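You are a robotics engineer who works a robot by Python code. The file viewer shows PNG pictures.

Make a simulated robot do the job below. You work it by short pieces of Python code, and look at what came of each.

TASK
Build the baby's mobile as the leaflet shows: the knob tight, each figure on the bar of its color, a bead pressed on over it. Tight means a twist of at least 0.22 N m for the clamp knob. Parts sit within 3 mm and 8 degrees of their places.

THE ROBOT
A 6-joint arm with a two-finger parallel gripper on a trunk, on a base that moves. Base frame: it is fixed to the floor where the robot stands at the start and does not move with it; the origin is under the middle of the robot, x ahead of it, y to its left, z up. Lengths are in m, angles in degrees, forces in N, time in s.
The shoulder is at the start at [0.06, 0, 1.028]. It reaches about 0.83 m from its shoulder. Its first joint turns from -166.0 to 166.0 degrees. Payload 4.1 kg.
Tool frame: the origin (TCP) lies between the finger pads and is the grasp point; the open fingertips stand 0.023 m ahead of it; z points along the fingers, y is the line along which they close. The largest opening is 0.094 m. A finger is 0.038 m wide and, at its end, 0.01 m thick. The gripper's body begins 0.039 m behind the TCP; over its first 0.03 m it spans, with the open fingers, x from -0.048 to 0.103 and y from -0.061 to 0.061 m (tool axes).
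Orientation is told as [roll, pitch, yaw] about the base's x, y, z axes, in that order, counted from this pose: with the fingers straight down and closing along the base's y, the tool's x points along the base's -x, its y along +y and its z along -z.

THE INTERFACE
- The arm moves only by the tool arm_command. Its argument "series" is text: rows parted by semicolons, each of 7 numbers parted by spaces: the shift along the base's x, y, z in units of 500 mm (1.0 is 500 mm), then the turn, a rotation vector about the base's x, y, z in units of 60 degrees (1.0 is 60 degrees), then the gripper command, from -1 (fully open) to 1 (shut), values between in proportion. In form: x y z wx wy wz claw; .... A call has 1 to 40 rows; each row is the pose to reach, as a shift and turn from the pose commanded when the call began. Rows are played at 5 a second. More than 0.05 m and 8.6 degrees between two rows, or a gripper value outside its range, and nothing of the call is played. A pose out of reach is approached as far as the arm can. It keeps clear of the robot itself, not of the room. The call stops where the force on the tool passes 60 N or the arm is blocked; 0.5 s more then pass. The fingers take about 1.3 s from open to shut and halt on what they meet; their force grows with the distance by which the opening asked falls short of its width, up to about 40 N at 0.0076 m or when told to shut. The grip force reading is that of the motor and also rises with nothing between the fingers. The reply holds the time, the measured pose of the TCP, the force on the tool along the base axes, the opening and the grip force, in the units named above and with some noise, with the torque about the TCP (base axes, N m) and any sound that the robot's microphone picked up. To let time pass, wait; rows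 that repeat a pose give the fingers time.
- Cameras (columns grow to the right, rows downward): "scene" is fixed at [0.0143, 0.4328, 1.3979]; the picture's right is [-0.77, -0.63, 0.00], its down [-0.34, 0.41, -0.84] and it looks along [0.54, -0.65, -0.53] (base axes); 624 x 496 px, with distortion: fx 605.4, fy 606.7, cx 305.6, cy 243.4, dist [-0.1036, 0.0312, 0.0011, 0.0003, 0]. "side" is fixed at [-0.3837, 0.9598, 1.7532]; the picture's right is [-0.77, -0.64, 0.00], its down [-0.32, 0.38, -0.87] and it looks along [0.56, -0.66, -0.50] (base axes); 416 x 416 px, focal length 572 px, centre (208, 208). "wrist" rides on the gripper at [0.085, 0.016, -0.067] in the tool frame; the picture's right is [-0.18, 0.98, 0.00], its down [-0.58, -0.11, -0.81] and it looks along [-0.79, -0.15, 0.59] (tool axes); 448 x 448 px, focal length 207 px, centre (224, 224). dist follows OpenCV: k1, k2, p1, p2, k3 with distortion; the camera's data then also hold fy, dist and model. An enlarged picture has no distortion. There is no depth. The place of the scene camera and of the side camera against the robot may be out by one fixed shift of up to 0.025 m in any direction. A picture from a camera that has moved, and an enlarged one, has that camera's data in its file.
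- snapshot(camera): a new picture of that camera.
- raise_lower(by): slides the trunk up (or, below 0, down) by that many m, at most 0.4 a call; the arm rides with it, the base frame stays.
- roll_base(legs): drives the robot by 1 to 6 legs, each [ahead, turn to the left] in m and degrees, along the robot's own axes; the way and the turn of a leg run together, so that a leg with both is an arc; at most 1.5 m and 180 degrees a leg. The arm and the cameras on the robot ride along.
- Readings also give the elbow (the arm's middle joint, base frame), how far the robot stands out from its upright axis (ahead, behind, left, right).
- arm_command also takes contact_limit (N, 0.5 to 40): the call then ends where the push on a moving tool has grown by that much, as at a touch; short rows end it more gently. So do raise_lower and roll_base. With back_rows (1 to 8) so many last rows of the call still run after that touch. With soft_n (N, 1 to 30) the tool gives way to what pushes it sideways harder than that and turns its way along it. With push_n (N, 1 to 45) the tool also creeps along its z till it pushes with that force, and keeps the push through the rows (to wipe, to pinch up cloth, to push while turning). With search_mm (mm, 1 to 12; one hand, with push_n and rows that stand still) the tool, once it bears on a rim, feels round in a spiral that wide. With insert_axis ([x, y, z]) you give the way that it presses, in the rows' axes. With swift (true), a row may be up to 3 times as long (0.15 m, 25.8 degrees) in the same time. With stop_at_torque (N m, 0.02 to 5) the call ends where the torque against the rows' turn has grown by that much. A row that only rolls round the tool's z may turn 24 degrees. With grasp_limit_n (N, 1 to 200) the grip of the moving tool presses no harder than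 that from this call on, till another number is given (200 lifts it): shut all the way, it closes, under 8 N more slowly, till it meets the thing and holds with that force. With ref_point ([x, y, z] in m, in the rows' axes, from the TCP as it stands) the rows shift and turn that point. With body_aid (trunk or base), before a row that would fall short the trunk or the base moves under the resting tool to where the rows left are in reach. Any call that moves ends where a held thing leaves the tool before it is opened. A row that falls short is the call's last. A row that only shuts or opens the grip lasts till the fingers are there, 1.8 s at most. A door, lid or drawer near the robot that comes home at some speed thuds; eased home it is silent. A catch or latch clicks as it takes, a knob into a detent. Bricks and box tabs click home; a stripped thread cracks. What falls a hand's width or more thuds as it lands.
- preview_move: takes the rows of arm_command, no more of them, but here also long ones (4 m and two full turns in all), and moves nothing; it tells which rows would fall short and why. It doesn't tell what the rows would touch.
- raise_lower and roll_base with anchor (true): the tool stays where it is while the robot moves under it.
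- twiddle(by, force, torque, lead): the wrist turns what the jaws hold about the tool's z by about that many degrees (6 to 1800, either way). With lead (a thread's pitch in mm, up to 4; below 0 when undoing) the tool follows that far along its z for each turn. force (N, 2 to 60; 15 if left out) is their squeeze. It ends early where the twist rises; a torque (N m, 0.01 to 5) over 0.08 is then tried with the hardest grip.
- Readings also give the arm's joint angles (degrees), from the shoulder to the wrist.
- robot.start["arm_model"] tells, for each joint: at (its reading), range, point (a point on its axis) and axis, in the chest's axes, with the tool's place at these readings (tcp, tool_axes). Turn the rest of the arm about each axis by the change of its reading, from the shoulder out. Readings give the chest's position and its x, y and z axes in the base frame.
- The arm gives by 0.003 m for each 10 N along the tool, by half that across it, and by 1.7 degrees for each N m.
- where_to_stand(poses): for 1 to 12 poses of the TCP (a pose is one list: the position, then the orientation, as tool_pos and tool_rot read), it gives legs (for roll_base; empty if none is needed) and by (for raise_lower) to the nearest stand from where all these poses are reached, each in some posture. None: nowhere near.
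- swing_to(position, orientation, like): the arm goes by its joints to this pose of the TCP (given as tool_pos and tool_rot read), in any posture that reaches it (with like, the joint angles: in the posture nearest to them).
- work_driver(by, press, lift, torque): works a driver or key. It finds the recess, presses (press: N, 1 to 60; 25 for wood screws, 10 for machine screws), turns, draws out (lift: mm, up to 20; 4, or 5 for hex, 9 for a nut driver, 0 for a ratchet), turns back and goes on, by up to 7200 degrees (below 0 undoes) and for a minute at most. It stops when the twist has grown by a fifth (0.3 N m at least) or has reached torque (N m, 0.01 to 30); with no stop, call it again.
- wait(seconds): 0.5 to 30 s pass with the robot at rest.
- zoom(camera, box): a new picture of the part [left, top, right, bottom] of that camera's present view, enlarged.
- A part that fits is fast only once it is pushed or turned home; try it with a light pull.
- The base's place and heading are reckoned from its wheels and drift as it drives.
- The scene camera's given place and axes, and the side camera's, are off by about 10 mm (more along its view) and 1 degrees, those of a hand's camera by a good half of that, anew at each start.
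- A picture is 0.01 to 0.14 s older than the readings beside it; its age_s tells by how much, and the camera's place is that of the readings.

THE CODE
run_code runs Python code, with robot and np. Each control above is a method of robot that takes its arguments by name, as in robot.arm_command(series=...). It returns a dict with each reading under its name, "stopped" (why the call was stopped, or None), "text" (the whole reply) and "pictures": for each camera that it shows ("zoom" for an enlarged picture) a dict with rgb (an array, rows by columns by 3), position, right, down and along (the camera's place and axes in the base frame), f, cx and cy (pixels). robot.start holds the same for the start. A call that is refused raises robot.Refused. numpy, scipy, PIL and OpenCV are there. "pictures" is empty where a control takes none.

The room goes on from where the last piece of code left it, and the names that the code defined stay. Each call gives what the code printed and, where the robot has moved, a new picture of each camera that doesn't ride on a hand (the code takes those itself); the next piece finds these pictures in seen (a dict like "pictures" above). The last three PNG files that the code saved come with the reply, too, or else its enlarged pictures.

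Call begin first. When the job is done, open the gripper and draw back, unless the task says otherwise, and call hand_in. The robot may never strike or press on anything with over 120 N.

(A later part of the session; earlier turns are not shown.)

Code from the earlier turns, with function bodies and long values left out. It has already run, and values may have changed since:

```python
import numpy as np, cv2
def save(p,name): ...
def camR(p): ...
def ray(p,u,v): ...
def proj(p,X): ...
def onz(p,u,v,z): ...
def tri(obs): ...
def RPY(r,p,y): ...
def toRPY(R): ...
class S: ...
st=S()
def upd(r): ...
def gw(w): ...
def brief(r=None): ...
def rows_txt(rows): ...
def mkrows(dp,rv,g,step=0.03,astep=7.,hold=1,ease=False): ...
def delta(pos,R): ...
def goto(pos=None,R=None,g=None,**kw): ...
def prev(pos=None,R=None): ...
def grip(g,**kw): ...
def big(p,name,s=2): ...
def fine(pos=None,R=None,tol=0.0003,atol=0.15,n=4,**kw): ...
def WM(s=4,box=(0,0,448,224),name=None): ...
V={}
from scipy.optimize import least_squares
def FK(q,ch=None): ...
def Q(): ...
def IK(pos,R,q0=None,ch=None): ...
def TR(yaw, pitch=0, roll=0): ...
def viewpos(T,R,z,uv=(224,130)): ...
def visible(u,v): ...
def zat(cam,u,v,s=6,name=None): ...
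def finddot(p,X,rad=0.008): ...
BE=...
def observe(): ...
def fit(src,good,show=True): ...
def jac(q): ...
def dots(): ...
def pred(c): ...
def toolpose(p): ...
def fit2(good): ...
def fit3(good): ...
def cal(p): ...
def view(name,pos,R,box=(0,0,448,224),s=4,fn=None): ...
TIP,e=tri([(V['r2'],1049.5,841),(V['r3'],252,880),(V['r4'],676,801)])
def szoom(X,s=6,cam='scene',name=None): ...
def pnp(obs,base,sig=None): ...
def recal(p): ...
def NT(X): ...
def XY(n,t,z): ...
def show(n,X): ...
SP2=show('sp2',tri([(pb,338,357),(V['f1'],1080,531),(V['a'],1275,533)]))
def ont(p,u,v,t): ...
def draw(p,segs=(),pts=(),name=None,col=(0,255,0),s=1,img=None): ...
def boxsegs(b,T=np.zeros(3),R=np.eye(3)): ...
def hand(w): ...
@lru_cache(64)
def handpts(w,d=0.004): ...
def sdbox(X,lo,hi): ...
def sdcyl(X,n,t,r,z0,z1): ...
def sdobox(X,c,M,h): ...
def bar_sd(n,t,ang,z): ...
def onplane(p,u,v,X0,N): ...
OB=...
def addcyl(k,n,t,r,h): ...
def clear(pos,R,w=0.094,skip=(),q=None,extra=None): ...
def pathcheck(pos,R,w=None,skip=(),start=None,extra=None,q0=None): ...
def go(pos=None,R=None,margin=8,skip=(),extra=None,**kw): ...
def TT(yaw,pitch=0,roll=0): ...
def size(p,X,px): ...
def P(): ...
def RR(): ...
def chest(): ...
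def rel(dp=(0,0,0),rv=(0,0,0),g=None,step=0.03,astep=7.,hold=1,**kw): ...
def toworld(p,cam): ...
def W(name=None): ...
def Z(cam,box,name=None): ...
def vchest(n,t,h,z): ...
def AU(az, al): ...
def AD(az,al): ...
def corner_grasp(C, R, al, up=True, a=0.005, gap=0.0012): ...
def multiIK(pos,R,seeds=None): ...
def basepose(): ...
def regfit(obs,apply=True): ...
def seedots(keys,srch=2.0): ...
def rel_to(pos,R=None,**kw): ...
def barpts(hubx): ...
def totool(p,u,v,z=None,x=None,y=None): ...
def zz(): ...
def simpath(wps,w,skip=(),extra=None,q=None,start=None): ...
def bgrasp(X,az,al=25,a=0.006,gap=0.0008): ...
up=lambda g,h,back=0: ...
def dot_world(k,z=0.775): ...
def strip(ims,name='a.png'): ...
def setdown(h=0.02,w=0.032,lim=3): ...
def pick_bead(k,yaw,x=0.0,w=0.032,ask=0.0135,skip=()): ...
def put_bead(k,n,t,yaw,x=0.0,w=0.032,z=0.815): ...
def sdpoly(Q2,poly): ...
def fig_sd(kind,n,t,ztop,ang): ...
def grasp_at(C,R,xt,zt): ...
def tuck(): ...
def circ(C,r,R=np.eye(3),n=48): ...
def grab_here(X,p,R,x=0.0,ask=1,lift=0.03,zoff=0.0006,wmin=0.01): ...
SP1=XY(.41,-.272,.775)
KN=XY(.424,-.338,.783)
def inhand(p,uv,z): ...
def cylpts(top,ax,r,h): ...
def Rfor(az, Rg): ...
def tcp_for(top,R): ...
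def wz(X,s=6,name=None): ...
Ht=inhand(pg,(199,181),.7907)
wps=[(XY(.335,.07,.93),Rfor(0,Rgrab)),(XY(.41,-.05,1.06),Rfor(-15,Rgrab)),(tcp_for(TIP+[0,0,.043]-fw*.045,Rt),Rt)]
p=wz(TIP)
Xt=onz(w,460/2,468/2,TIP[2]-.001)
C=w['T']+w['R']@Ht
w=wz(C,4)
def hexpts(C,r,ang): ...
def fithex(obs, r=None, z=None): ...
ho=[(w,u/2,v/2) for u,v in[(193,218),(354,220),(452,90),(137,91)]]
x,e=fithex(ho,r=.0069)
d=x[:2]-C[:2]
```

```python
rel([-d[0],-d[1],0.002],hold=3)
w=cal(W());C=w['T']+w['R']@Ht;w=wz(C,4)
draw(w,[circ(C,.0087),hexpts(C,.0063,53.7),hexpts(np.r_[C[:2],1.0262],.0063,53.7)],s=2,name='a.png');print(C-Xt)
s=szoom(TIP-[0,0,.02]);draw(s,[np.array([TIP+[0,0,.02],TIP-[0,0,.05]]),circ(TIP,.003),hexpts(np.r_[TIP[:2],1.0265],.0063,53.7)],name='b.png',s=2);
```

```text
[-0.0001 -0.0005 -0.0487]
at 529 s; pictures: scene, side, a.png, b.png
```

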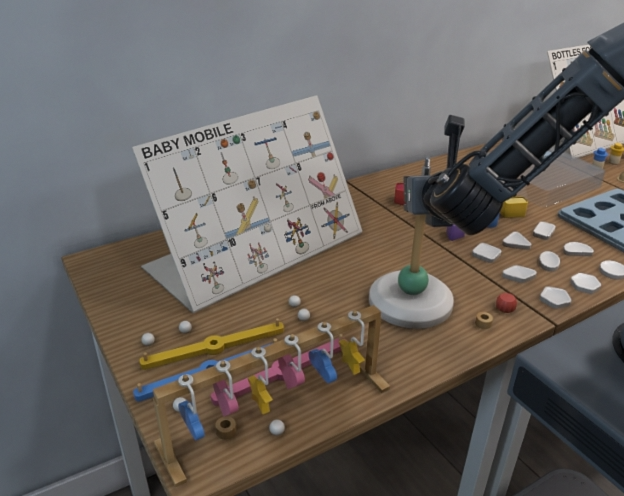

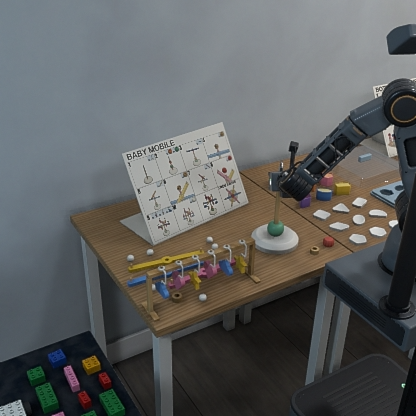

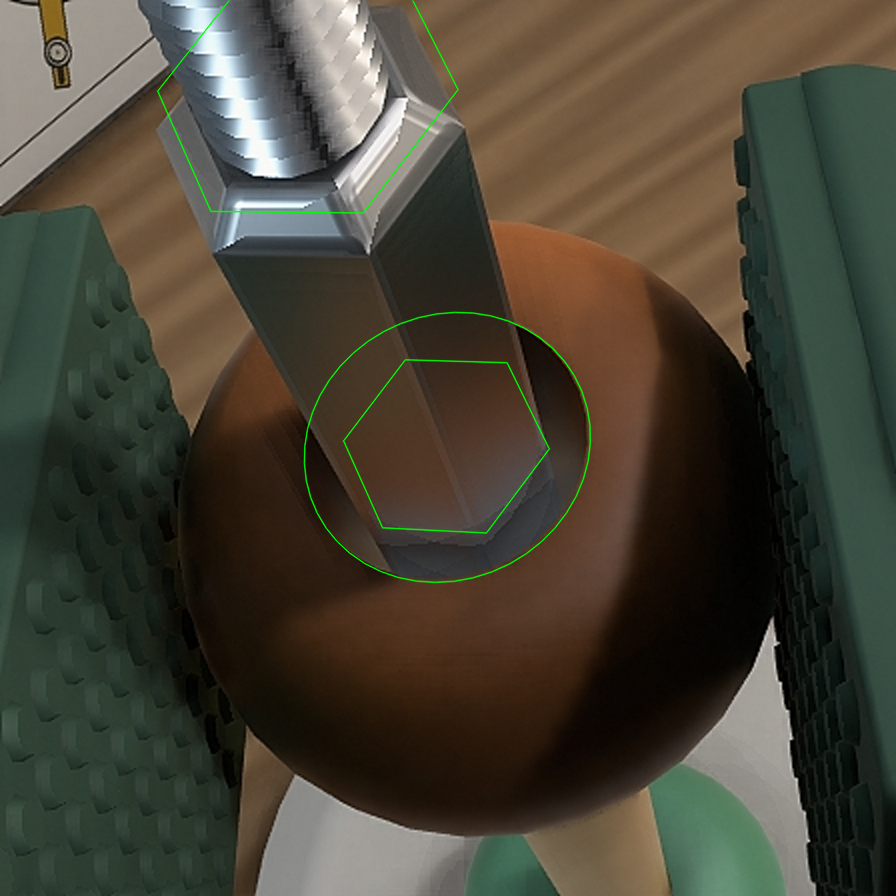

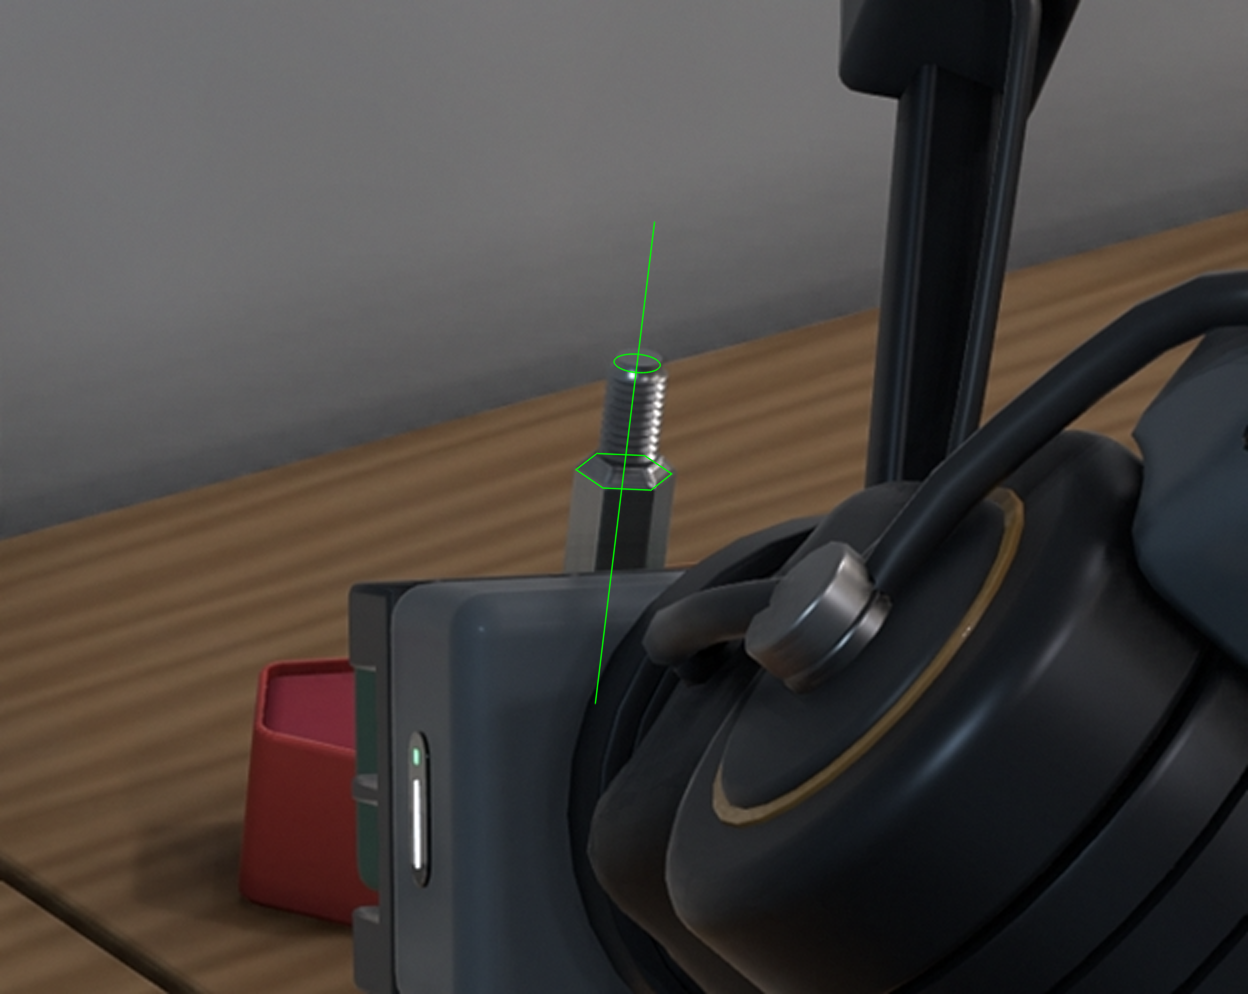

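```python
ho=[(w,u/2,v/2) for u,v in[(215,253),(371,254),(465,127),(158,129)]]
for kw in(dict(r=.00665),dict(r=.0065),dict(z=1.0245),dict(z=1.0255)):
    x,e=fithex(ho,**kw);print(x,e,NT(np.r_[x[:2]-C[:2],0])*1000)
print('camera dir',NT(w['position']-C))
rel(XY(-0.0008,0.0009,0),hold=3)
brief(rel([0,0,-0.02],step=0.002,contact_limit=3,hold=2))
```

```text
[ 0.4277 -0.3632  1.0239 54.3265  0.0069] [-0.3 -0.1 -0.4 -0.1  0.4 -0.2  0.3  0.4 -0.3  0. ] [0.1155 0.4044 0.    ]
[ 0.4268 -0.3628  1.0252 54.3267  0.0069] [-0.3 -0.1 -0.4 -0.1  0.4 -0.2  0.3  0.4 -0.2  0. ] [-0.893   0.5637  0.    ]
[ 0.4273 -0.363   1.027  54.3269  0.0066] [-0.3 -0.1 -0.4 -0.1  0.4 -0.2  0.3  0.4  0.  -0. ] [-0.3414  0.4766  0.    ]
[ 0.4267 -0.3627  1.027  54.3269  0.0065] [-0.3 -0.1 -0.4 -0.1  0.4 -0.2  0.3  0.4  0.  -0. ] [-1.0986  0.5962  0.    ]
camera dir [-0.0447  0.0075  0.0907]
t=532.4 pos=[0.4357, -0.3618, 0.9681] rot=[0.5, 67.2, 136.0] F=[-0.16, 0.08, 0.23] T=[0.0, -0.02, 0.0] w=0.0387 gf=40.1 J=[-50.0, 14.1, 0.0, 132.5, -89.7, 62.5, -36.8] | joints allow a turn about the tool's z of: [210.0, -130.0] | stops so far: 1
at 532 s; pictures: scene, side
```

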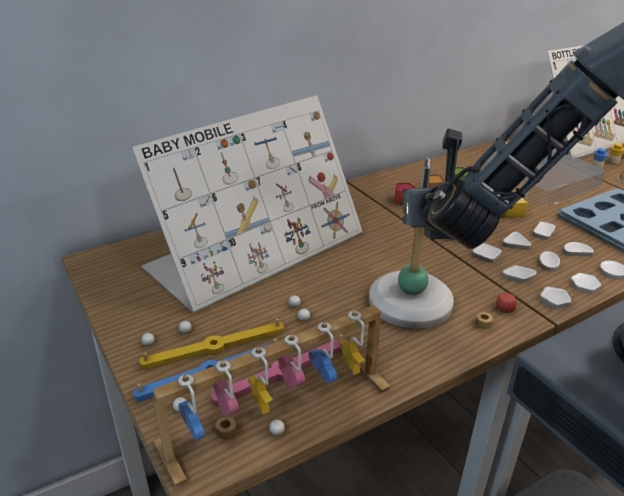

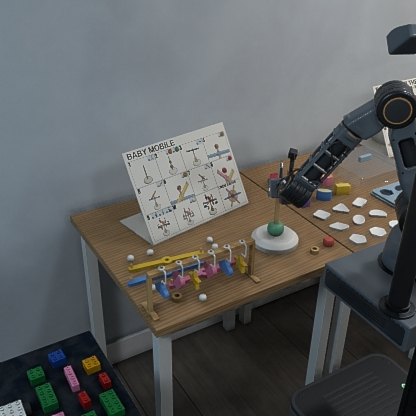

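```python
for d in(0.05,0.048):
    r=rel([0,0,-d],step=0.004,contact_limit=3,hold=3);brief()
    assert not r['stopped']
st.held=None
setdown(h=0.026,w=0.056)
rel(-0.06*RR()[:,2],step=0.008)
OB['rod']=lambda X:np.minimum.reduce([sdcyl(X,.5236,-.2028,.008,.76,1.043),sdcyl(X,.5236,-.2028,.076,.76,.79),sdcyl(X,.5236,-.2028,.027,.76,.861)])
Rs=AU(0,24)
wps=[(XY(.43,-.13,.97),AU(-15,23)),(XY(.34,.05,.96),AU(0,24)),(XY(.335,.207,.90),Rs),(XY(.345,.207,.80),Rs)]
simpath(wps,.042)
for pos,R in wps: go(pos,R,step=0.02,astep=4,hold=2,g=gw(0.042))
brief()
szoom(np.r_[TIP[:2],.83],4,name='b.png')
p=cal(WM(3,(75,0,373,298)));draw(p,[circ(SP2,.0072),circ(SP2,.0137)],pts=[BE['b3']],name='a.png');
for al in(22,24,26):
    R=AU(0,al);G=corner_grasp(SP2-[0,0,.004],R,al,a=0.001,gap=0.0006);print(al,NT(G),clear(G,R,.04,skip=['sp2'])[:3])
```

```text
t=535.8 pos=[0.4358, -0.3624, 0.9198] rot=[0.3, 67.2, 136.0] F=[0.02, -0.39, -0.38] T=[0.01, 0.02, 0.02] w=0.0387 gf=40.5 J=[-50.0, 22.5, 0.0, 132.8, -94.2, 62.8, -27.1] | joints allow a turn about the tool's z of: [200.0, -140.0] | stops so far: 1
t=539.2 pos=[0.4357, -0.3617, 0.8689] rot=[0.3, 67.2, 135.9] F=[0.18, 0.08, -0.36] T=[0.01, 0.01, -0.01] w=0.0387 gf=40.1 J=[-49.9, 31.7, 0.0, 131.5, -98.3, 63.6, -18.2] | joints allow a turn about the tool's z of: [190.0, -150.0] | stops so far: 1
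touch [ 0.5131 -0.1994  0.8575]
[ 0.43 -0.13  0.97] [-68.  12. 135. -83.  67. -36.] 0.0 [(32.6, 'rod', 'tip1'), (51.0, 'rack', 'motor'), (80.4, 'fig0', 'motor')]
[0.34 0.05 0.96] [-87.  28. 111. -76.  70. -44.] 0.0 [(40.6, 'rack', 'tip-1'), (42.4, 'fig1', 'tip-1'), (42.9, 'fig0', 'tip1')]
[0.335 0.207 0.9  ] [-89.  59.  65. -71.  75. -59.] 0.0 [(30.0, 'fig3', 'tip-1'), (30.0, 'fig4', 'tip-1'), (30.1, 'fig2', 'tip1')]
[0.345 0.207 0.8  ] [-88.  72.  59. -73.  72. -52.] 0.0 [(13.3, 'table', 'tip1'), (15.3, 'fig5', 'tip-1'), (20.3, 'fig3', 'tip1')]
t=553.6 pos=[0.4127, 0.0769, 0.8005] rot=[0.4, 66.2, 160.6] F=[0.04, 0.37, -0.17] T=[0.0, -0.01, 0.01] w=0.0417 gf=0.0 J=[-87.6, 72.1, 0.0, 59.0, -73.4, 72.5, -52.2] | joints allow a turn about the tool's z of: [220.0, -120.0] | stops so far: 1
22 [0.4067 0.2069 0.7868] [(0.6, 'table', 'tip1'), (2.7, 'fig5', 'rail'), (4.7, 'fig4', 'cam')]
24 [0.4073 0.2069 0.7873] [(0.6, 'table', 'tip1'), (1.0, 'fig4', 'cam'), (1.5, 'fig5', 'rail')]
26 [0.4078 0.2069 0.7878] [(-1.4, 'fig4', 'cam'), (0.2, 'fig5', 'rail'), (0.6, 'table', 'tip1')]
at 554 s; pictures: scene, side, b.png, a.png
```

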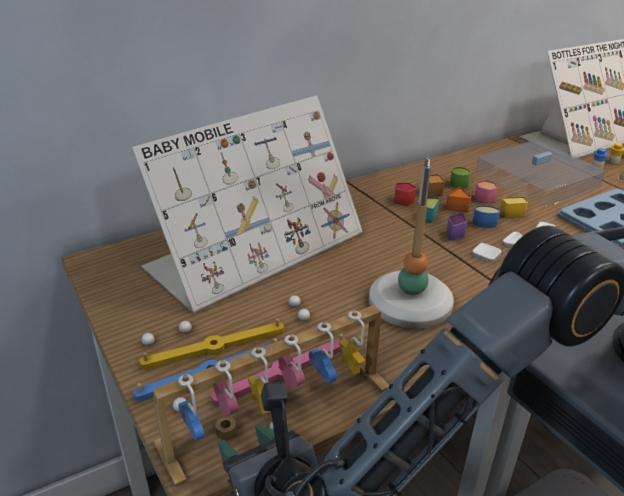

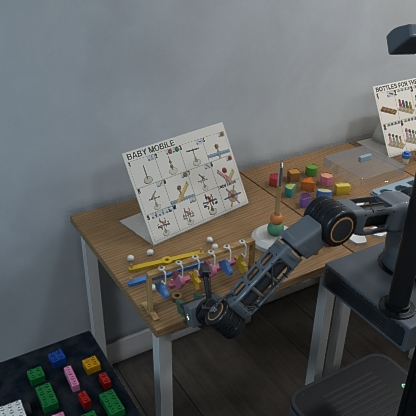

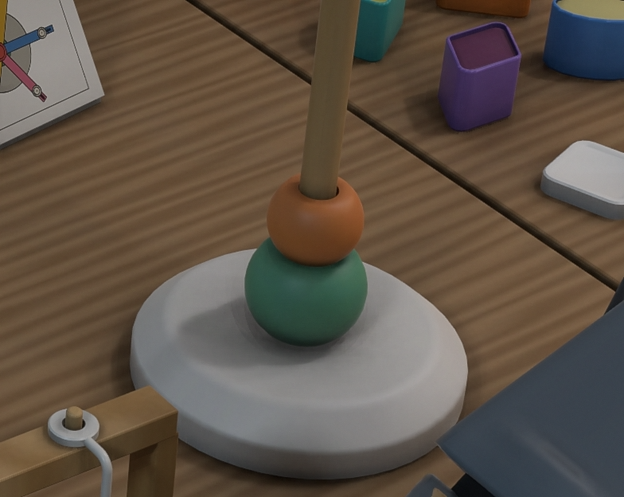

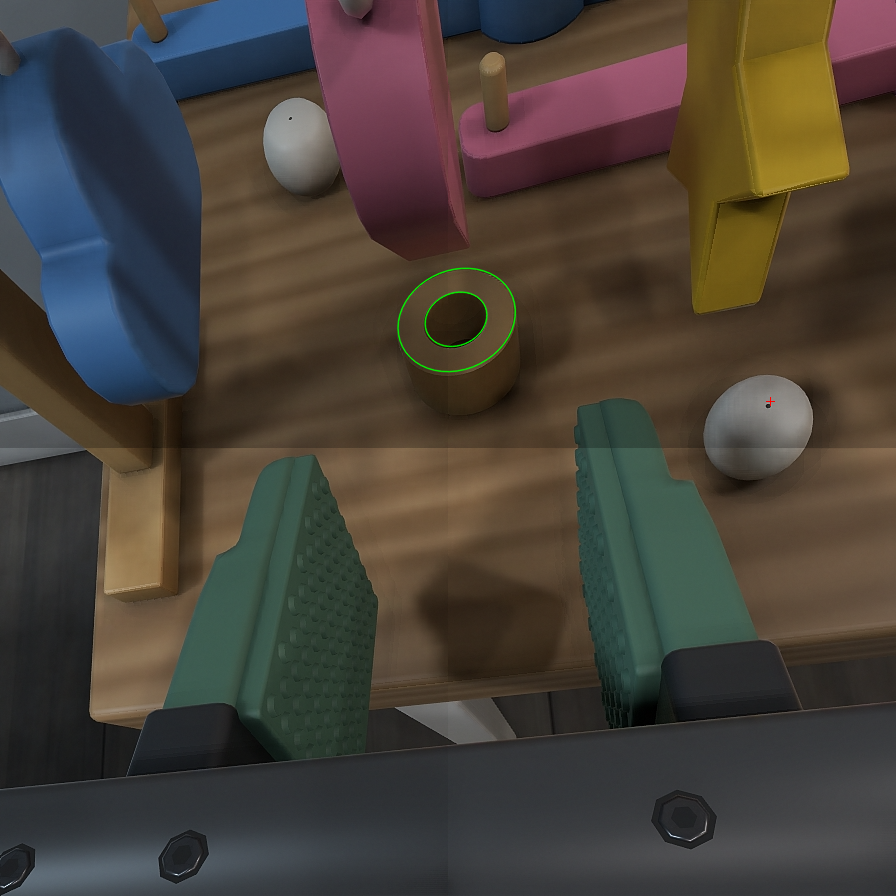

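```python
dp=XY(.356,.2069,.795)-p['T'];_,rv=delta(None,Rs);rel(dp,rv,step=0.004)
r=rel([0,0,-0.014],step=0.002,contact_limit=3);print(r['stopped'] is not None,NT(P()))
rel([0,0,0.0015],hold=2)
w=cal(W());d=NT(XY(.408,.2069,0)-w['T']);print(d)
r=rel(XY(d[0]-0.012,d[1],0),step=0.003,contact_limit=2.5,hold=2);brief()
p=cal(WM(3,(75,75,373,224)));draw(p,[circ(SP2,.0072),circ(SP2,.0137)],name='a.png')
s=szoom(XY(.40,.207,.84),4,name='b.png');print(NT(p['T']))
```

```text
True [0.3566 0.2068 0.7877]
[ 0.0513  0.0005 -0.7874]
t=561.0 pos=[0.4614, 0.0593, 0.7883] rot=[0.4, 66.3, 160.8] F=[-0.29, 0.2, 0.16] T=[-0.03, -0.02, -0.01] w=0.0417 gf=0.1 J=[-82.7, 74.9, 0.0, 55.6, -76.0, 69.0, -53.9] | joints allow a turn about the tool's z of: [220.0, -110.0] | stops so far: 1
[0.3959 0.2071 0.7887]
at 561 s; pictures: scene, side, a.png, b.png
```

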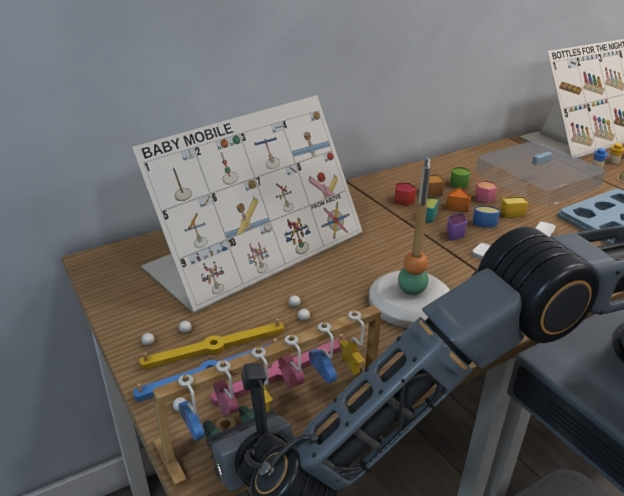

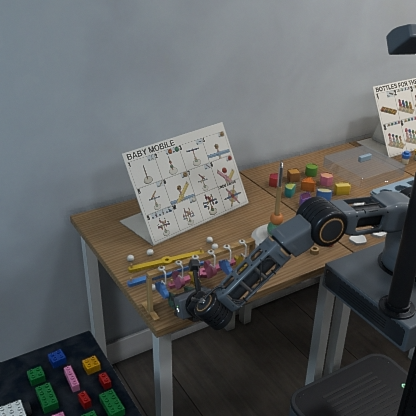

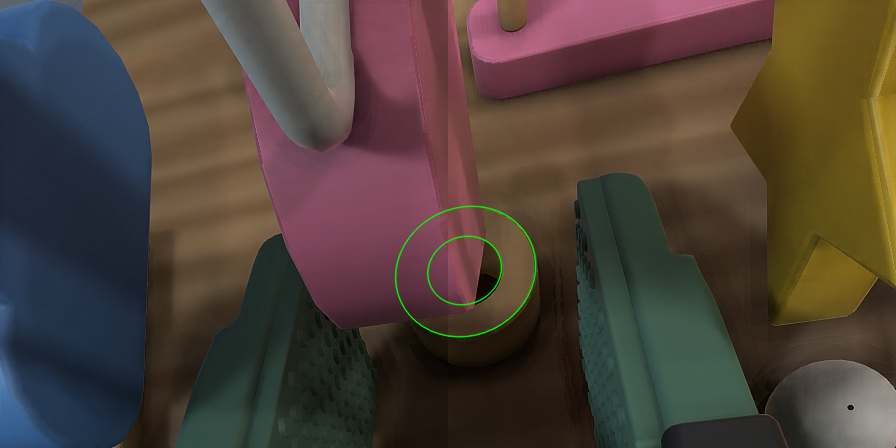

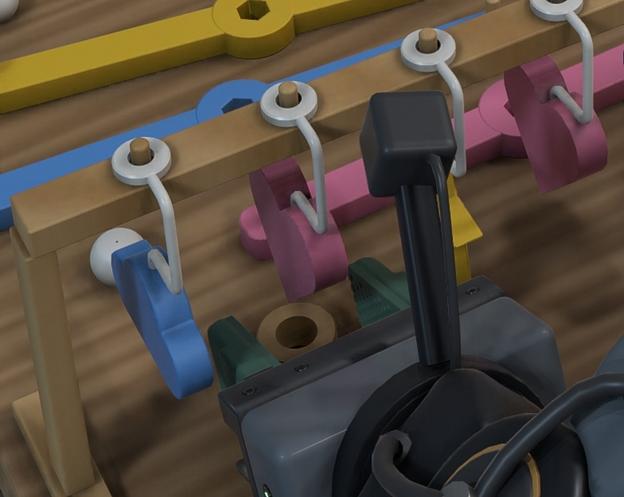

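```python
r=rel(XY(0.0115,0,-0.0003),step=0.002,contact_limit=2.5,hold=2);brief()
p=cal(WM(3,(150,75,299,224)));ims=[p];print(NT(p['T']))
brief(grip(gw(0.0235)));ims.append(cal(WM(3,(150,75,299,224))))
s=szoom(XY(.40,.207,.84),4,name='b.png')
if st.r['width']>0.025:
    r=rel(XY(-0.02,0,0.0005),step=0.002,hold=2);brief();ims.append(cal(WM(3,(150,75,299,224))))
strip(ims)
```

```text
t=562.8 pos=[0.4724, 0.0543, 0.7875] rot=[0.3, 66.2, 160.6] F=[0.02, -0.07, 0.02] T=[0.02, -0.01, -0.03] w=0.0417 gf=0.1 J=[-81.5, 75.1, 0.0, 55.3, -76.7, 68.2, -54.3] | joints allow a turn about the tool's z of: [220.0, -110.0] | stops so far: 1
[0.4073 0.2069 0.7877]
t=564.2 pos=[0.4724, 0.0553, 0.7874] rot=[0.0, 65.9, 160.4] F=[0.05, 0.1, 0.05] T=[0.05, 0.03, 0.01] w=0.027 gf=15.5 J=[-81.5, 75.1, 0.0, 55.2, -76.5, 68.0, -54.4] | joints allow a turn about the tool's z of: [220.0, -110.0] | stops so far: 1
t=566.9 pos=[0.4526, 0.0627, 0.7872] rot=[0.0, 65.9, 160.4] F=[0.15, -0.27, 0.23] T=[0.03, -0.03, -0.01] w=0.027 gf=15.0 J=[-83.5, 74.4, 0.0, 56.5, -75.6, 69.3, -53.3] | joints allow a turn about the tool's z of: [220.0, -120.0] | stops so far: 1
at 567 s; pictures: scene, side, b.png, a.png
```

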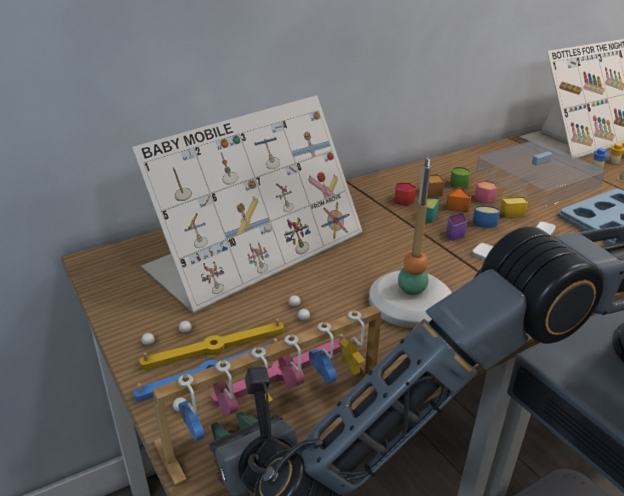

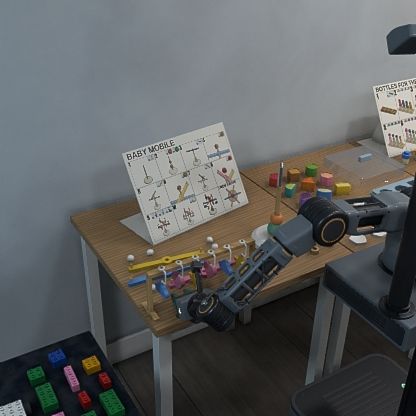

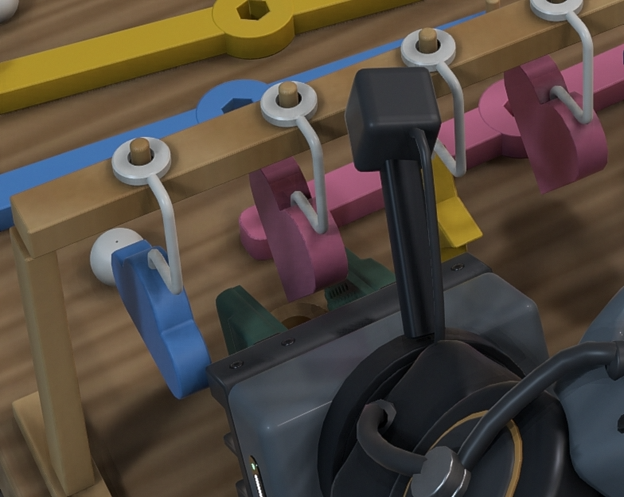

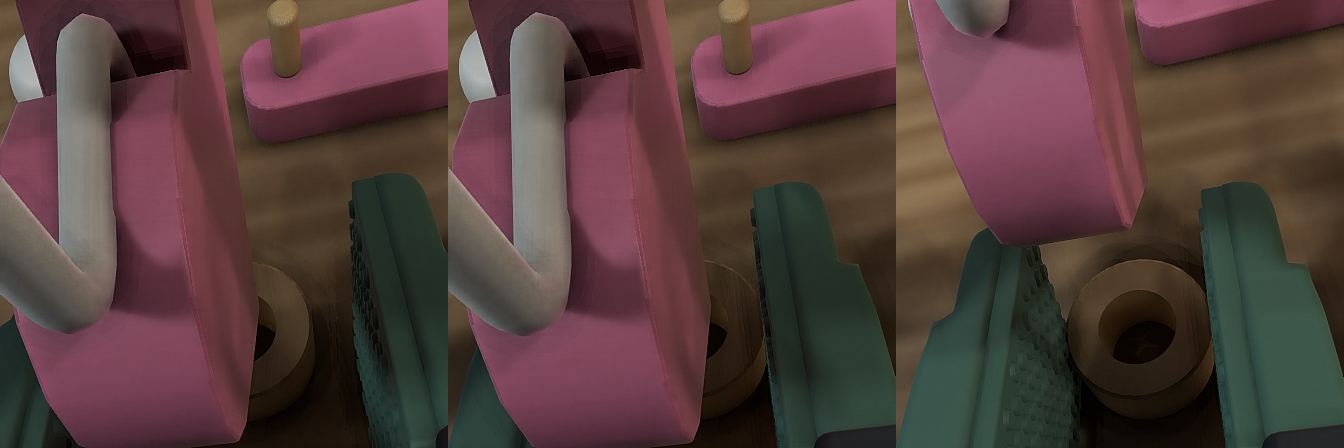

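```python
rel(XY(-0.021,0,0),step=0.003,hold=1);rel([0,0,-0.0005]);grip(gw(0.042));rel([0,0,0.001],hold=1);del OB['sp2']
r=rel(XY(0.010,0,0),step=0.002,contact_limit=3,hold=2);print(r['stopped'])
p0=cal(WM(3,(150,75,299,224)))
brief(grip(gw(0.02)))
rel(XY(-0.004,0,0.004),step=0.003);rel(XY(-0.03,0,0.012),step=0.006,hold=2)
p=cal(WM(3,(150,75,299,224)));strip([p0,p]);Rgrab=p0['R']
Hs=inhand(p0,(245,336),.7745);print(Hs)
Rp=Rfor(-12,Rgrab);Gp=XY(.42,-.118,.7745)-Rp@Hs
wps=[(XY(.325,.20,.84),Rgrab),(XY(.325,-.06,.85),Rfor(-6,Rgrab)),(XY(.36,-.105,.83),Rp),(Gp+[0,0,.012],Rp)]
simpath(wps+[(Gp,Rp)],.04);
```

```text
None
t=574.1 pos=[0.4427, 0.0649, 0.7882] rot=[0.1, 65.9, 160.5] F=[-0.05, -0.03, 0.02] T=[0.0, 0.01, 0.02] w=0.0268 gf=36.0 J=[-84.5, 74.0, 0.0, 57.3, -75.0, 70.0, -52.8] | joints allow a turn about the tool's z of: [220.0, -120.0] | stops so far: 1
[-0.0072  0.0002  0.0186]
[0.325 0.2   0.84 ] [-89.  65.  66. -72.  74. -52.] 0.0 [(22.4, 'fig5', 'tip-1'), (23.6, 'fig3', 'tip1'), (27.4, 'fig4', 'tip-1')]
[ 0.325 -0.06   0.85 ] [-88.  35. 129. -80.  68. -17.] 0.0 [(30.0, 'fig0', 'tip-1'), (30.0, 'fig1', 'tip1'), (30.0, 'fig2', 'tip1')]
[ 0.36  -0.105  0.83 ] [-81.  38. 133. -83.  67. -10.] 0.0 [(34.9, 'rack', 'tip-1'), (41.5, 'fig0', 'tip-1'), (43.2, 'table', 'tip-1')]
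[ 0.4063 -0.1149  0.8007] [-73.  44. 131. -93.  65.  -6.] 0.0 [(13.9, 'table', 'tip-1'), (27.0, 'rack', 'rail'), (37.5, 'rod', 'tip1')]
[ 0.4063 -0.1149  0.7887] [-73.  46. 130. -94.  66.  -5.] 0.0 [(1.9, 'table', 'tip-1'), (24.6, 'rack', 'rail'), (33.5, 'rod', 'tip1')]
at 577 s; pictures: scene, side, a.png
```

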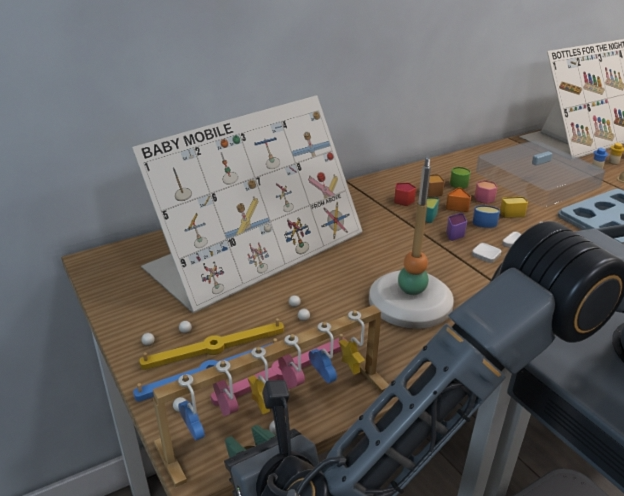

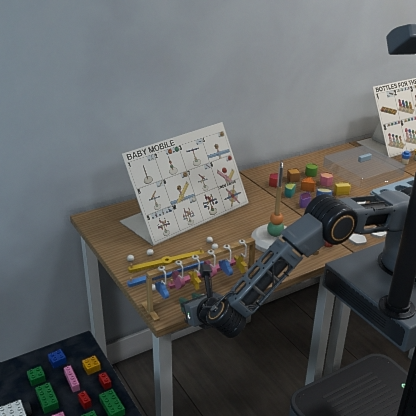

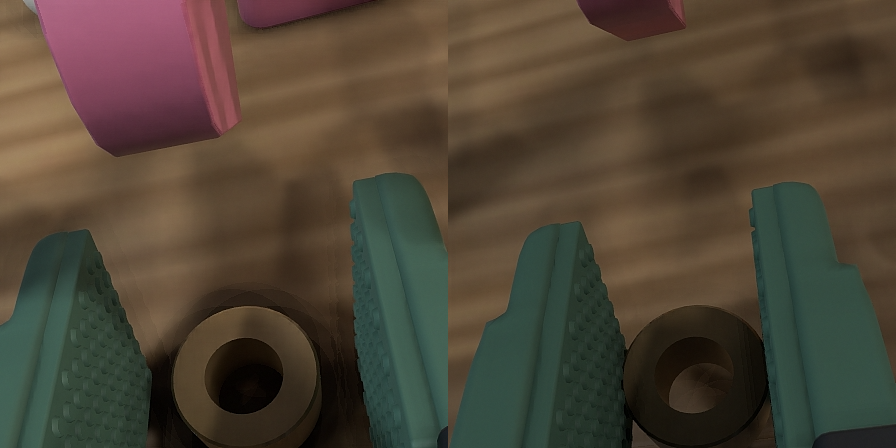

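```python
Hs=inhand(p0,(244,376),.7745);print(Hs)
Gp=XY(.42,-.118,.7745)-Rp@Hs
wps=[(XY(.341,.20,.815),Rgrab),(XY(.341,-.06,.815),Rfor(-4,Rgrab)),(XY(.37,-.108,.815),Rp),(Gp+[0,0,.012],Rp)]
for pos,R in wps: go(pos,R,step=0.012,astep=3,margin=5)
setdown(w=0.044);rel([0,0,0.03],step=0.008,hold=2)
SP2=XY(.42,-.118,.7745);addcyl('sp2',.42,-.118,.014,.015)
p=cal(WM(3,(150,90,299,239)));draw(p,[circ(SP2,.0072),circ(SP2,.0137)],name='a.png')
wps=[(XY(.38,-.09,.95),AU(-10,30)),(XY(.40,-.06,1.06),AU(-10,60)),(XY(.42,-.08,1.12),TT(170,0)),(XY(.42,-.12,1.14),TT(90,0)),(XY(.42,-.30,1.15),TT(0,0))]
simpath(wps,.044)
for pos,R in wps: go(pos,R,astep=6)
go(*tuck(),g=-1);brief()
```

```text
[-0.0104 -0.0007  0.0115]
touch [ 0.4137 -0.1154  0.7883]
[ 0.38 -0.09  0.95] [-77.  13. 133. -75.  63. -38.] 0.0 [(23.1, 'rack', 'rail'), (29.5, 'sp2', 'tip1'), (43.6, 'table', 'tip-1')]
[ 0.4  -0.06  1.06] [-65.   2. 112. -33.  62. -91.] 0.0 [(47.8, 'rack', 'tip-1'), (66.2, 'fig0', 'tip-1'), (107.7, 'fig1', 'rail')]
[ 0.42 -0.08  1.12] [ -49.    5.   94.    0.   81. -122.] 0.0 [(129.4, 'rod', 'tip1'), (148.1, 'rack', 'tip-1'), (152.2, 'fig0', 'tip-1')]
[ 0.42 -0.12  1.14] [-44.  -1.  97.   0.  84. -46.] 0.0 [(114.6, 'rod', 'tip-1'), (205.2, 'rack', 'tip-1'), (209.5, 'fig0', 'tip-1')]
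[ 0.42 -0.3   1.15] [-17. -17. 111.   0.  86.  16.] 0.0 [(97.5, 'rod', 'tip-1'), (235.3, 'table', 'upper'), (239.0, 'rack', 'tip1')]
t=603.4 pos=[0.2757, -0.4991, 1.1546] rot=[-0.1, -0.1, -20.5] F=[0.3, 0.1, -0.3] T=[-0.04, 0.0, 0.03] w=0.0933 gf=0.1 J=[0.3, -21.7, 0.0, 113.7, -0.1, 87.8, -0.1] | joints allow a turn about the tool's z of: [170.0, -170.0] | stops so far: 1
at 603 s; pictures: scene, side, a.png
```

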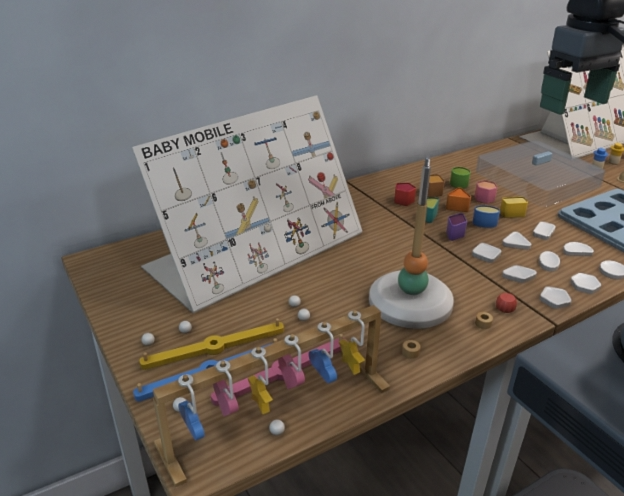

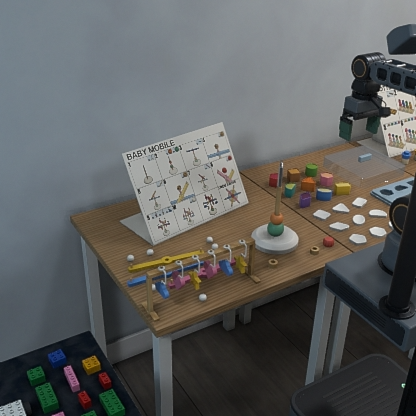

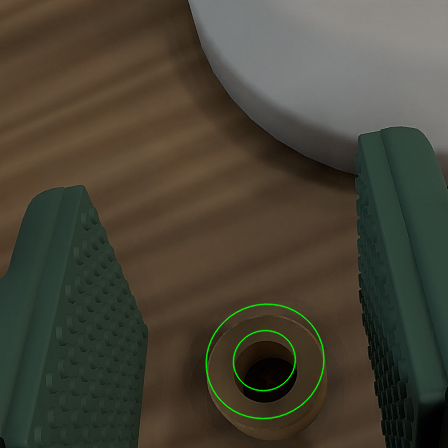

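```python
SP2=onz(p,265,371,.7745);addcyl('sp2',*NT(SP2)[:2],.014,.015);print(NT(SP2))
st.vch=vchest(.075,-.11,0,1.01)
rod=np.array([.5236,-.2028])
for a,z in[(83,.998),(-97,.998),(143,1.023),(-37,1.023),(23,1.048),(-157,1.048)]:
    e=np.array([np.cos(np.radians(a)),np.sin(np.radians(a))])
    print(a,[ (lambda q,e_:(q.round(0).tolist(),round(e_)))(*IK(XY(*(rod+e*r),z+h),TT(a+180,0),[0,20,100,0,60,float(np.clip((-a+360)%360-180,-170,170))])) for r,h in[(.11,0),(.17,.03)]])
for nm,X in dict(peg0=(.412,.006,.913),out0=(.355,.006,.93),peg5=(.412,.257,.913),b5=(.657,.238,.783),sp1=(.41,-.272,.783),sp2=(.42,-.118,.783),knob=(.424,-.338,.783),top=(.5236,-.2028,1.09)).items():
    q,e=IK(XY(*X),TT(0,0),[0,20,100,0,60,0]);print(nm,q.round(0),round(e))
st.vch=None
brief(upd(robot.raise_lower(by=0.10)))
r=upd(robot.roll_base(legs=[[-0.11,0]]));print(r['stopped'],basepose())
if not r['stopped']: r=upd(robot.roll_base(legs=[[0,88.5]]));print(r['stopped'],basepose())
if not r['stopped']: r=upd(robot.roll_base(legs=[[0.265,0]]));print(r['stopped'],basepose())
if not r['stopped']: r=upd(robot.roll_base(legs=[[0,-basepose()[1]+2]]));print(r['stopped'],basepose())
V['C0']=cal(WM(2));draw(V['C0'],pts=[TIP,KN,BE['b1'],BE['b2'],BE['b3'],SP1,SP2],name='a.png');
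```

```text
[ 0.4175 -0.1174  0.7745]
83 [([-2.0, 10.0, 109.0, 0.0, 60.0, 99.0], 0), ([-11.0, 11.0, 103.0, 0.0, 66.0, 108.0], 0)]
-97 [([28.0, 14.0, 104.0, 0.0, 62.0, -111.0], 0), ([35.0, 17.0, 95.0, 0.0, 68.0, -118.0], 0)]
143 [([5.0, -9.0, 127.0, 0.0, 62.0, 32.0], 0), ([-2.0, -20.0, 131.0, 0.0, 69.0, 39.0], 0)]
-37 [([18.0, 26.0, 82.0, 0.0, 71.0, -161.0], 0), ([20.0, 38.0, 59.0, 0.0, 83.0, -163.0], 0)]
23 [([6.0, 24.0, 82.0, 0.0, 74.0, 151.0], 0), ([3.0, 35.0, 60.0, 0.0, 85.0, 154.0], 0)]
-157 [([25.0, -8.0, 121.0, 0.0, 67.0, -48.0], 0), ([34.0, -16.0, 123.0, 0.0, 73.0, -57.0], 0)]
peg0 [-23.   3. 136.   0.  41.  23.] 0
out0 [-28.  -9. 145.   0.  44.  28.] 0
peg5 [-53.  27. 102.   0.  51.  53.] 0
b5 [-34.  72.  44.   0.  64.  34.] 0
sp1 [ 31.  28. 134.   0.  18. -31.] 0
sp2 [  2.  25. 140.   0.  14.  -2.] 0
knob [ 38.  33. 124.   0.  24. -38.] 0
top [ 13.   5. 100.   0.  75. -13.] 0
t=605.1 pos=[0.2771, -0.5003, 1.2543] rot=[-0.1, -0.1, -20.5] F=[0.4, 0.2, 0.5] T=[0.0, -0.01, 0.02] w=0.0933 gf=0.1 J=[0.3, -21.6, 0.0, 113.7, -0.1, 87.8, -0.1] | stops so far: 1
None (array([-0.0177, -0.3759]), np.float64(-0.7184772305140115))
None (array([-0.0179, -0.3759]), np.float64(89.34858287877822))
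None (array([-0.014, -0.111]), np.float64(89.29226699169102))
None (array([-0.0139, -0.1113]), np.float64(-1.307947329283433))
at 617 s; pictures: scene, side, a.png
```

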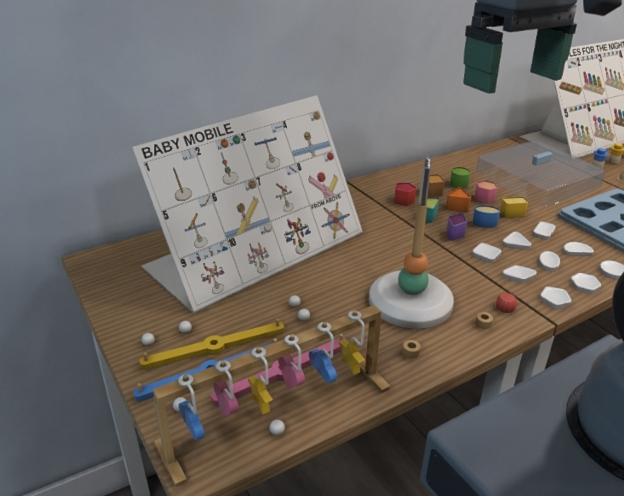

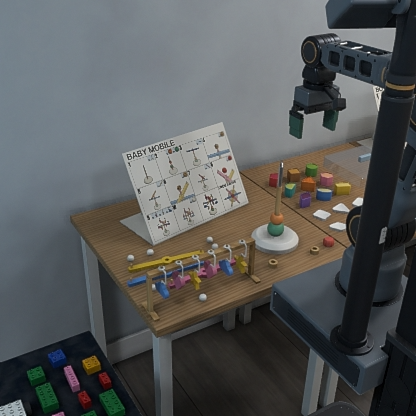

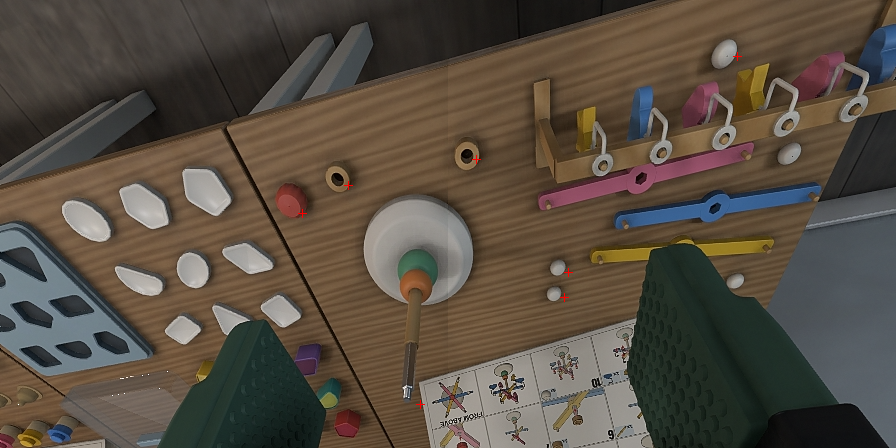

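```python
C0=V['C0']
regfit([(C0,BE['b2'],558,270),(C0,BE['b1'],554,296),(C0,BE['b3'],726,55),(C0,TIP,407,396),(C0,SP2,467,156),(C0,BE['b4'],791,155)]);print(basepose())
r=upd(robot.roll_base(legs=[[0.077-basepose()[0][0],0]],contact_limit=10));print(r['stopped'],basepose())
brief(upd(robot.raise_lower(by=-0.09)))
regfit(seedots(['b1','b2','b3','b4'],1.5));print(basepose(),chest()[0])
go(XY(.50,.04,1.0),TT(20,5),hold=3)
obs=seedots(['b1','b2','b3','b4','b5','b6'],1.2)
go(XY(.54,.08,1.0),TT(-80,5),hold=3)
obs+=seedots(['b1','b2','b3','b4','b5','b6'],1.2);regfit(obs);print(basepose())
V['C1']=cal(WM(4,name='a.png'))
```

```text
reg [8.3933 1.6049] 0.92 [ 0.4  0.3  0.6  0.5  0.1 -0.1 -1.3  4.7 -1.6 -2.2  0.8  0.6]
(array([-0.0065, -0.107 ]), np.float64(-0.38921797989683427))
None (array([ 0.0772, -0.1052]), np.float64(-0.510573356107539))
t=620.7 pos=[0.3418, -0.2468, 1.1648] rot=[-0.1, 0.0, -21.2] F=[-0.4, 0.1, 1.4] T=[0.02, -0.01, 0.03] w=0.0933 gf=0.0 J=[0.3, -21.4, 0.0, 113.9, -0.1, 87.6, -0.1] | stops so far: 1
reg [-1.1369 -1.9911] 0.07 [ 0.  0. -0. -0.]
(array([ 0.0741, -0.109 ]), np.float64(-0.4393738371828739)) [ 0.0342 -0.1272  1.0168]
reg [-0.7573 -2.1385] 0.09 [-0.1 -0.7 -0.  -0.8 -0.3 -0.5 -1.4  0.   0.6 -0.8  0.5 -0.9]
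(array([ 0.0741, -0.1112]), np.float64(-0.35360232937834724))
at 627 s; pictures: scene, side, a.png
```

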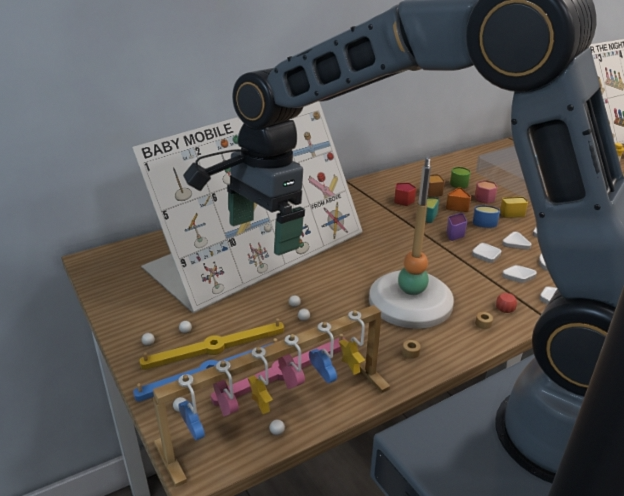

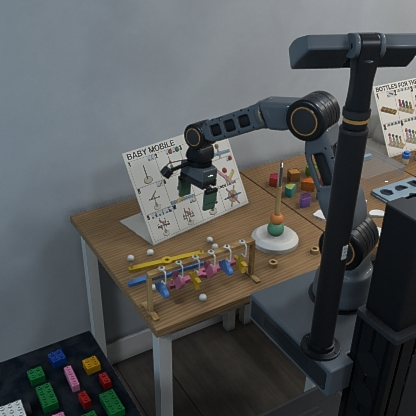

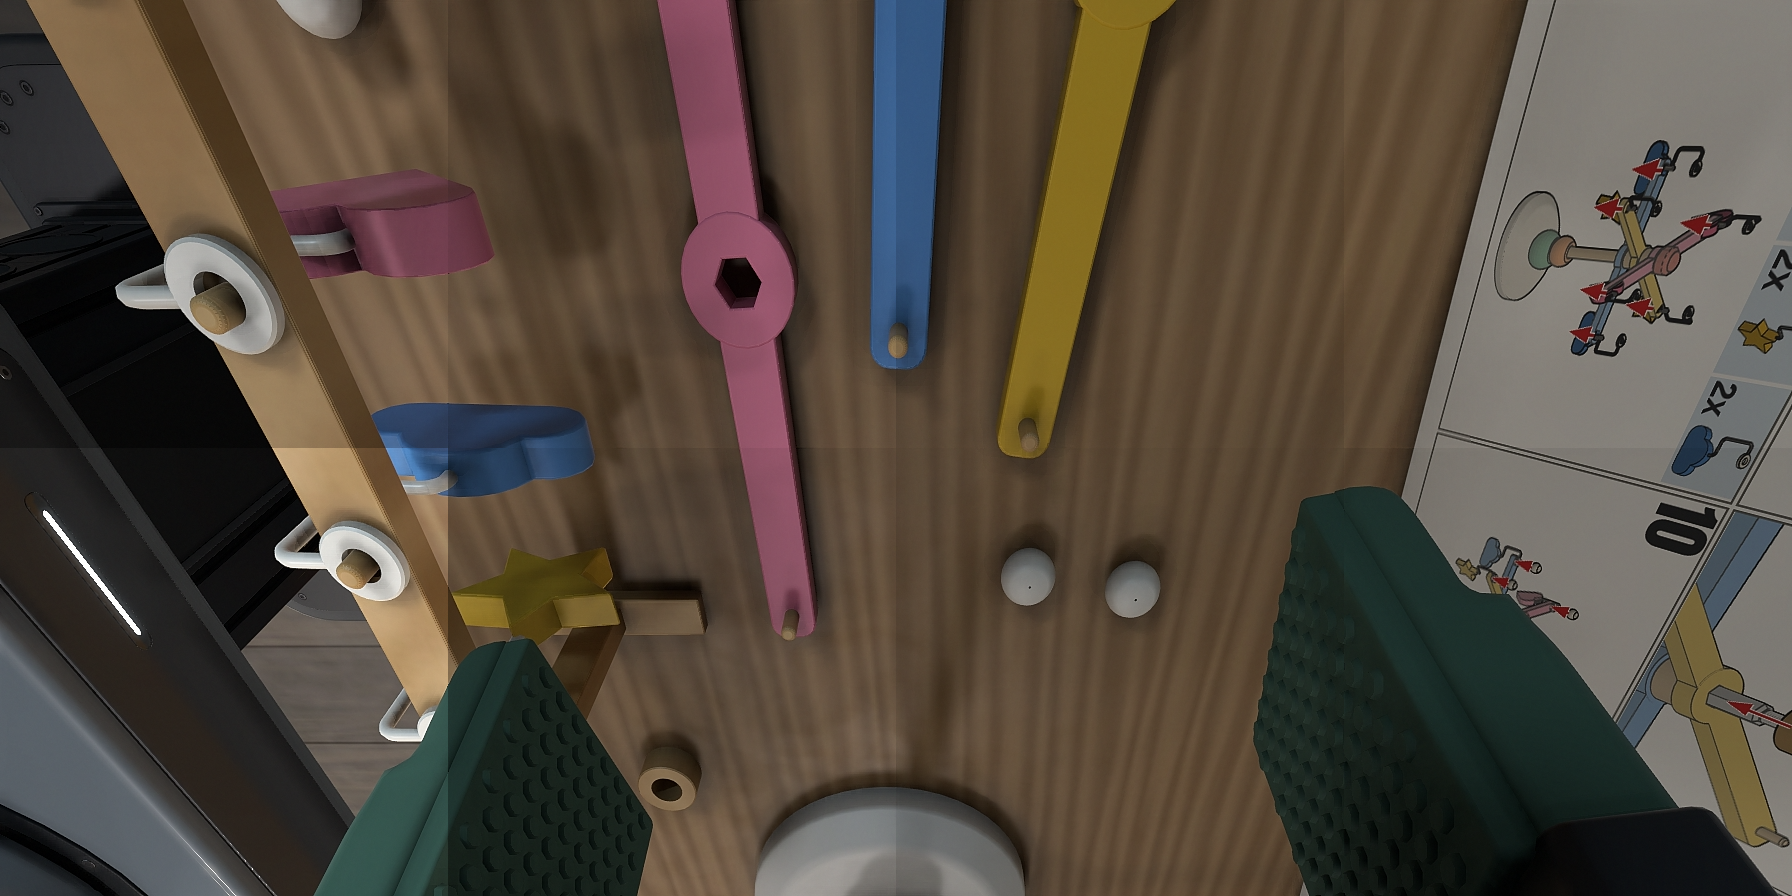

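```python
C1=V['C1'];show('blue peg',onz(C1,898,349,.783));show('pink peg',onz(C1,790,632,.783));show('pink hub',onz(C1,738,283,.771));show('yel peg',onz(C1,1030,441,.783))
go(XY(.5385,.13,.90),TT(-93,0),g=gw(0.032))
go(XY(.5385,.13,.82),TT(-93,0),step=0.012,hold=3)
p=cal(WM(3,(75,0,373,298)));save(p,'a.png')
```

```text
blue peg [0.5336 0.0663 0.783 ]
pink peg [ 0.4899 -0.0287  0.783 ]
pink hub [0.4855 0.0809 0.771 ]
yel peg [0.5762 0.0399 0.783 ]
at 630 s; pictures: scene, side, a.png
```

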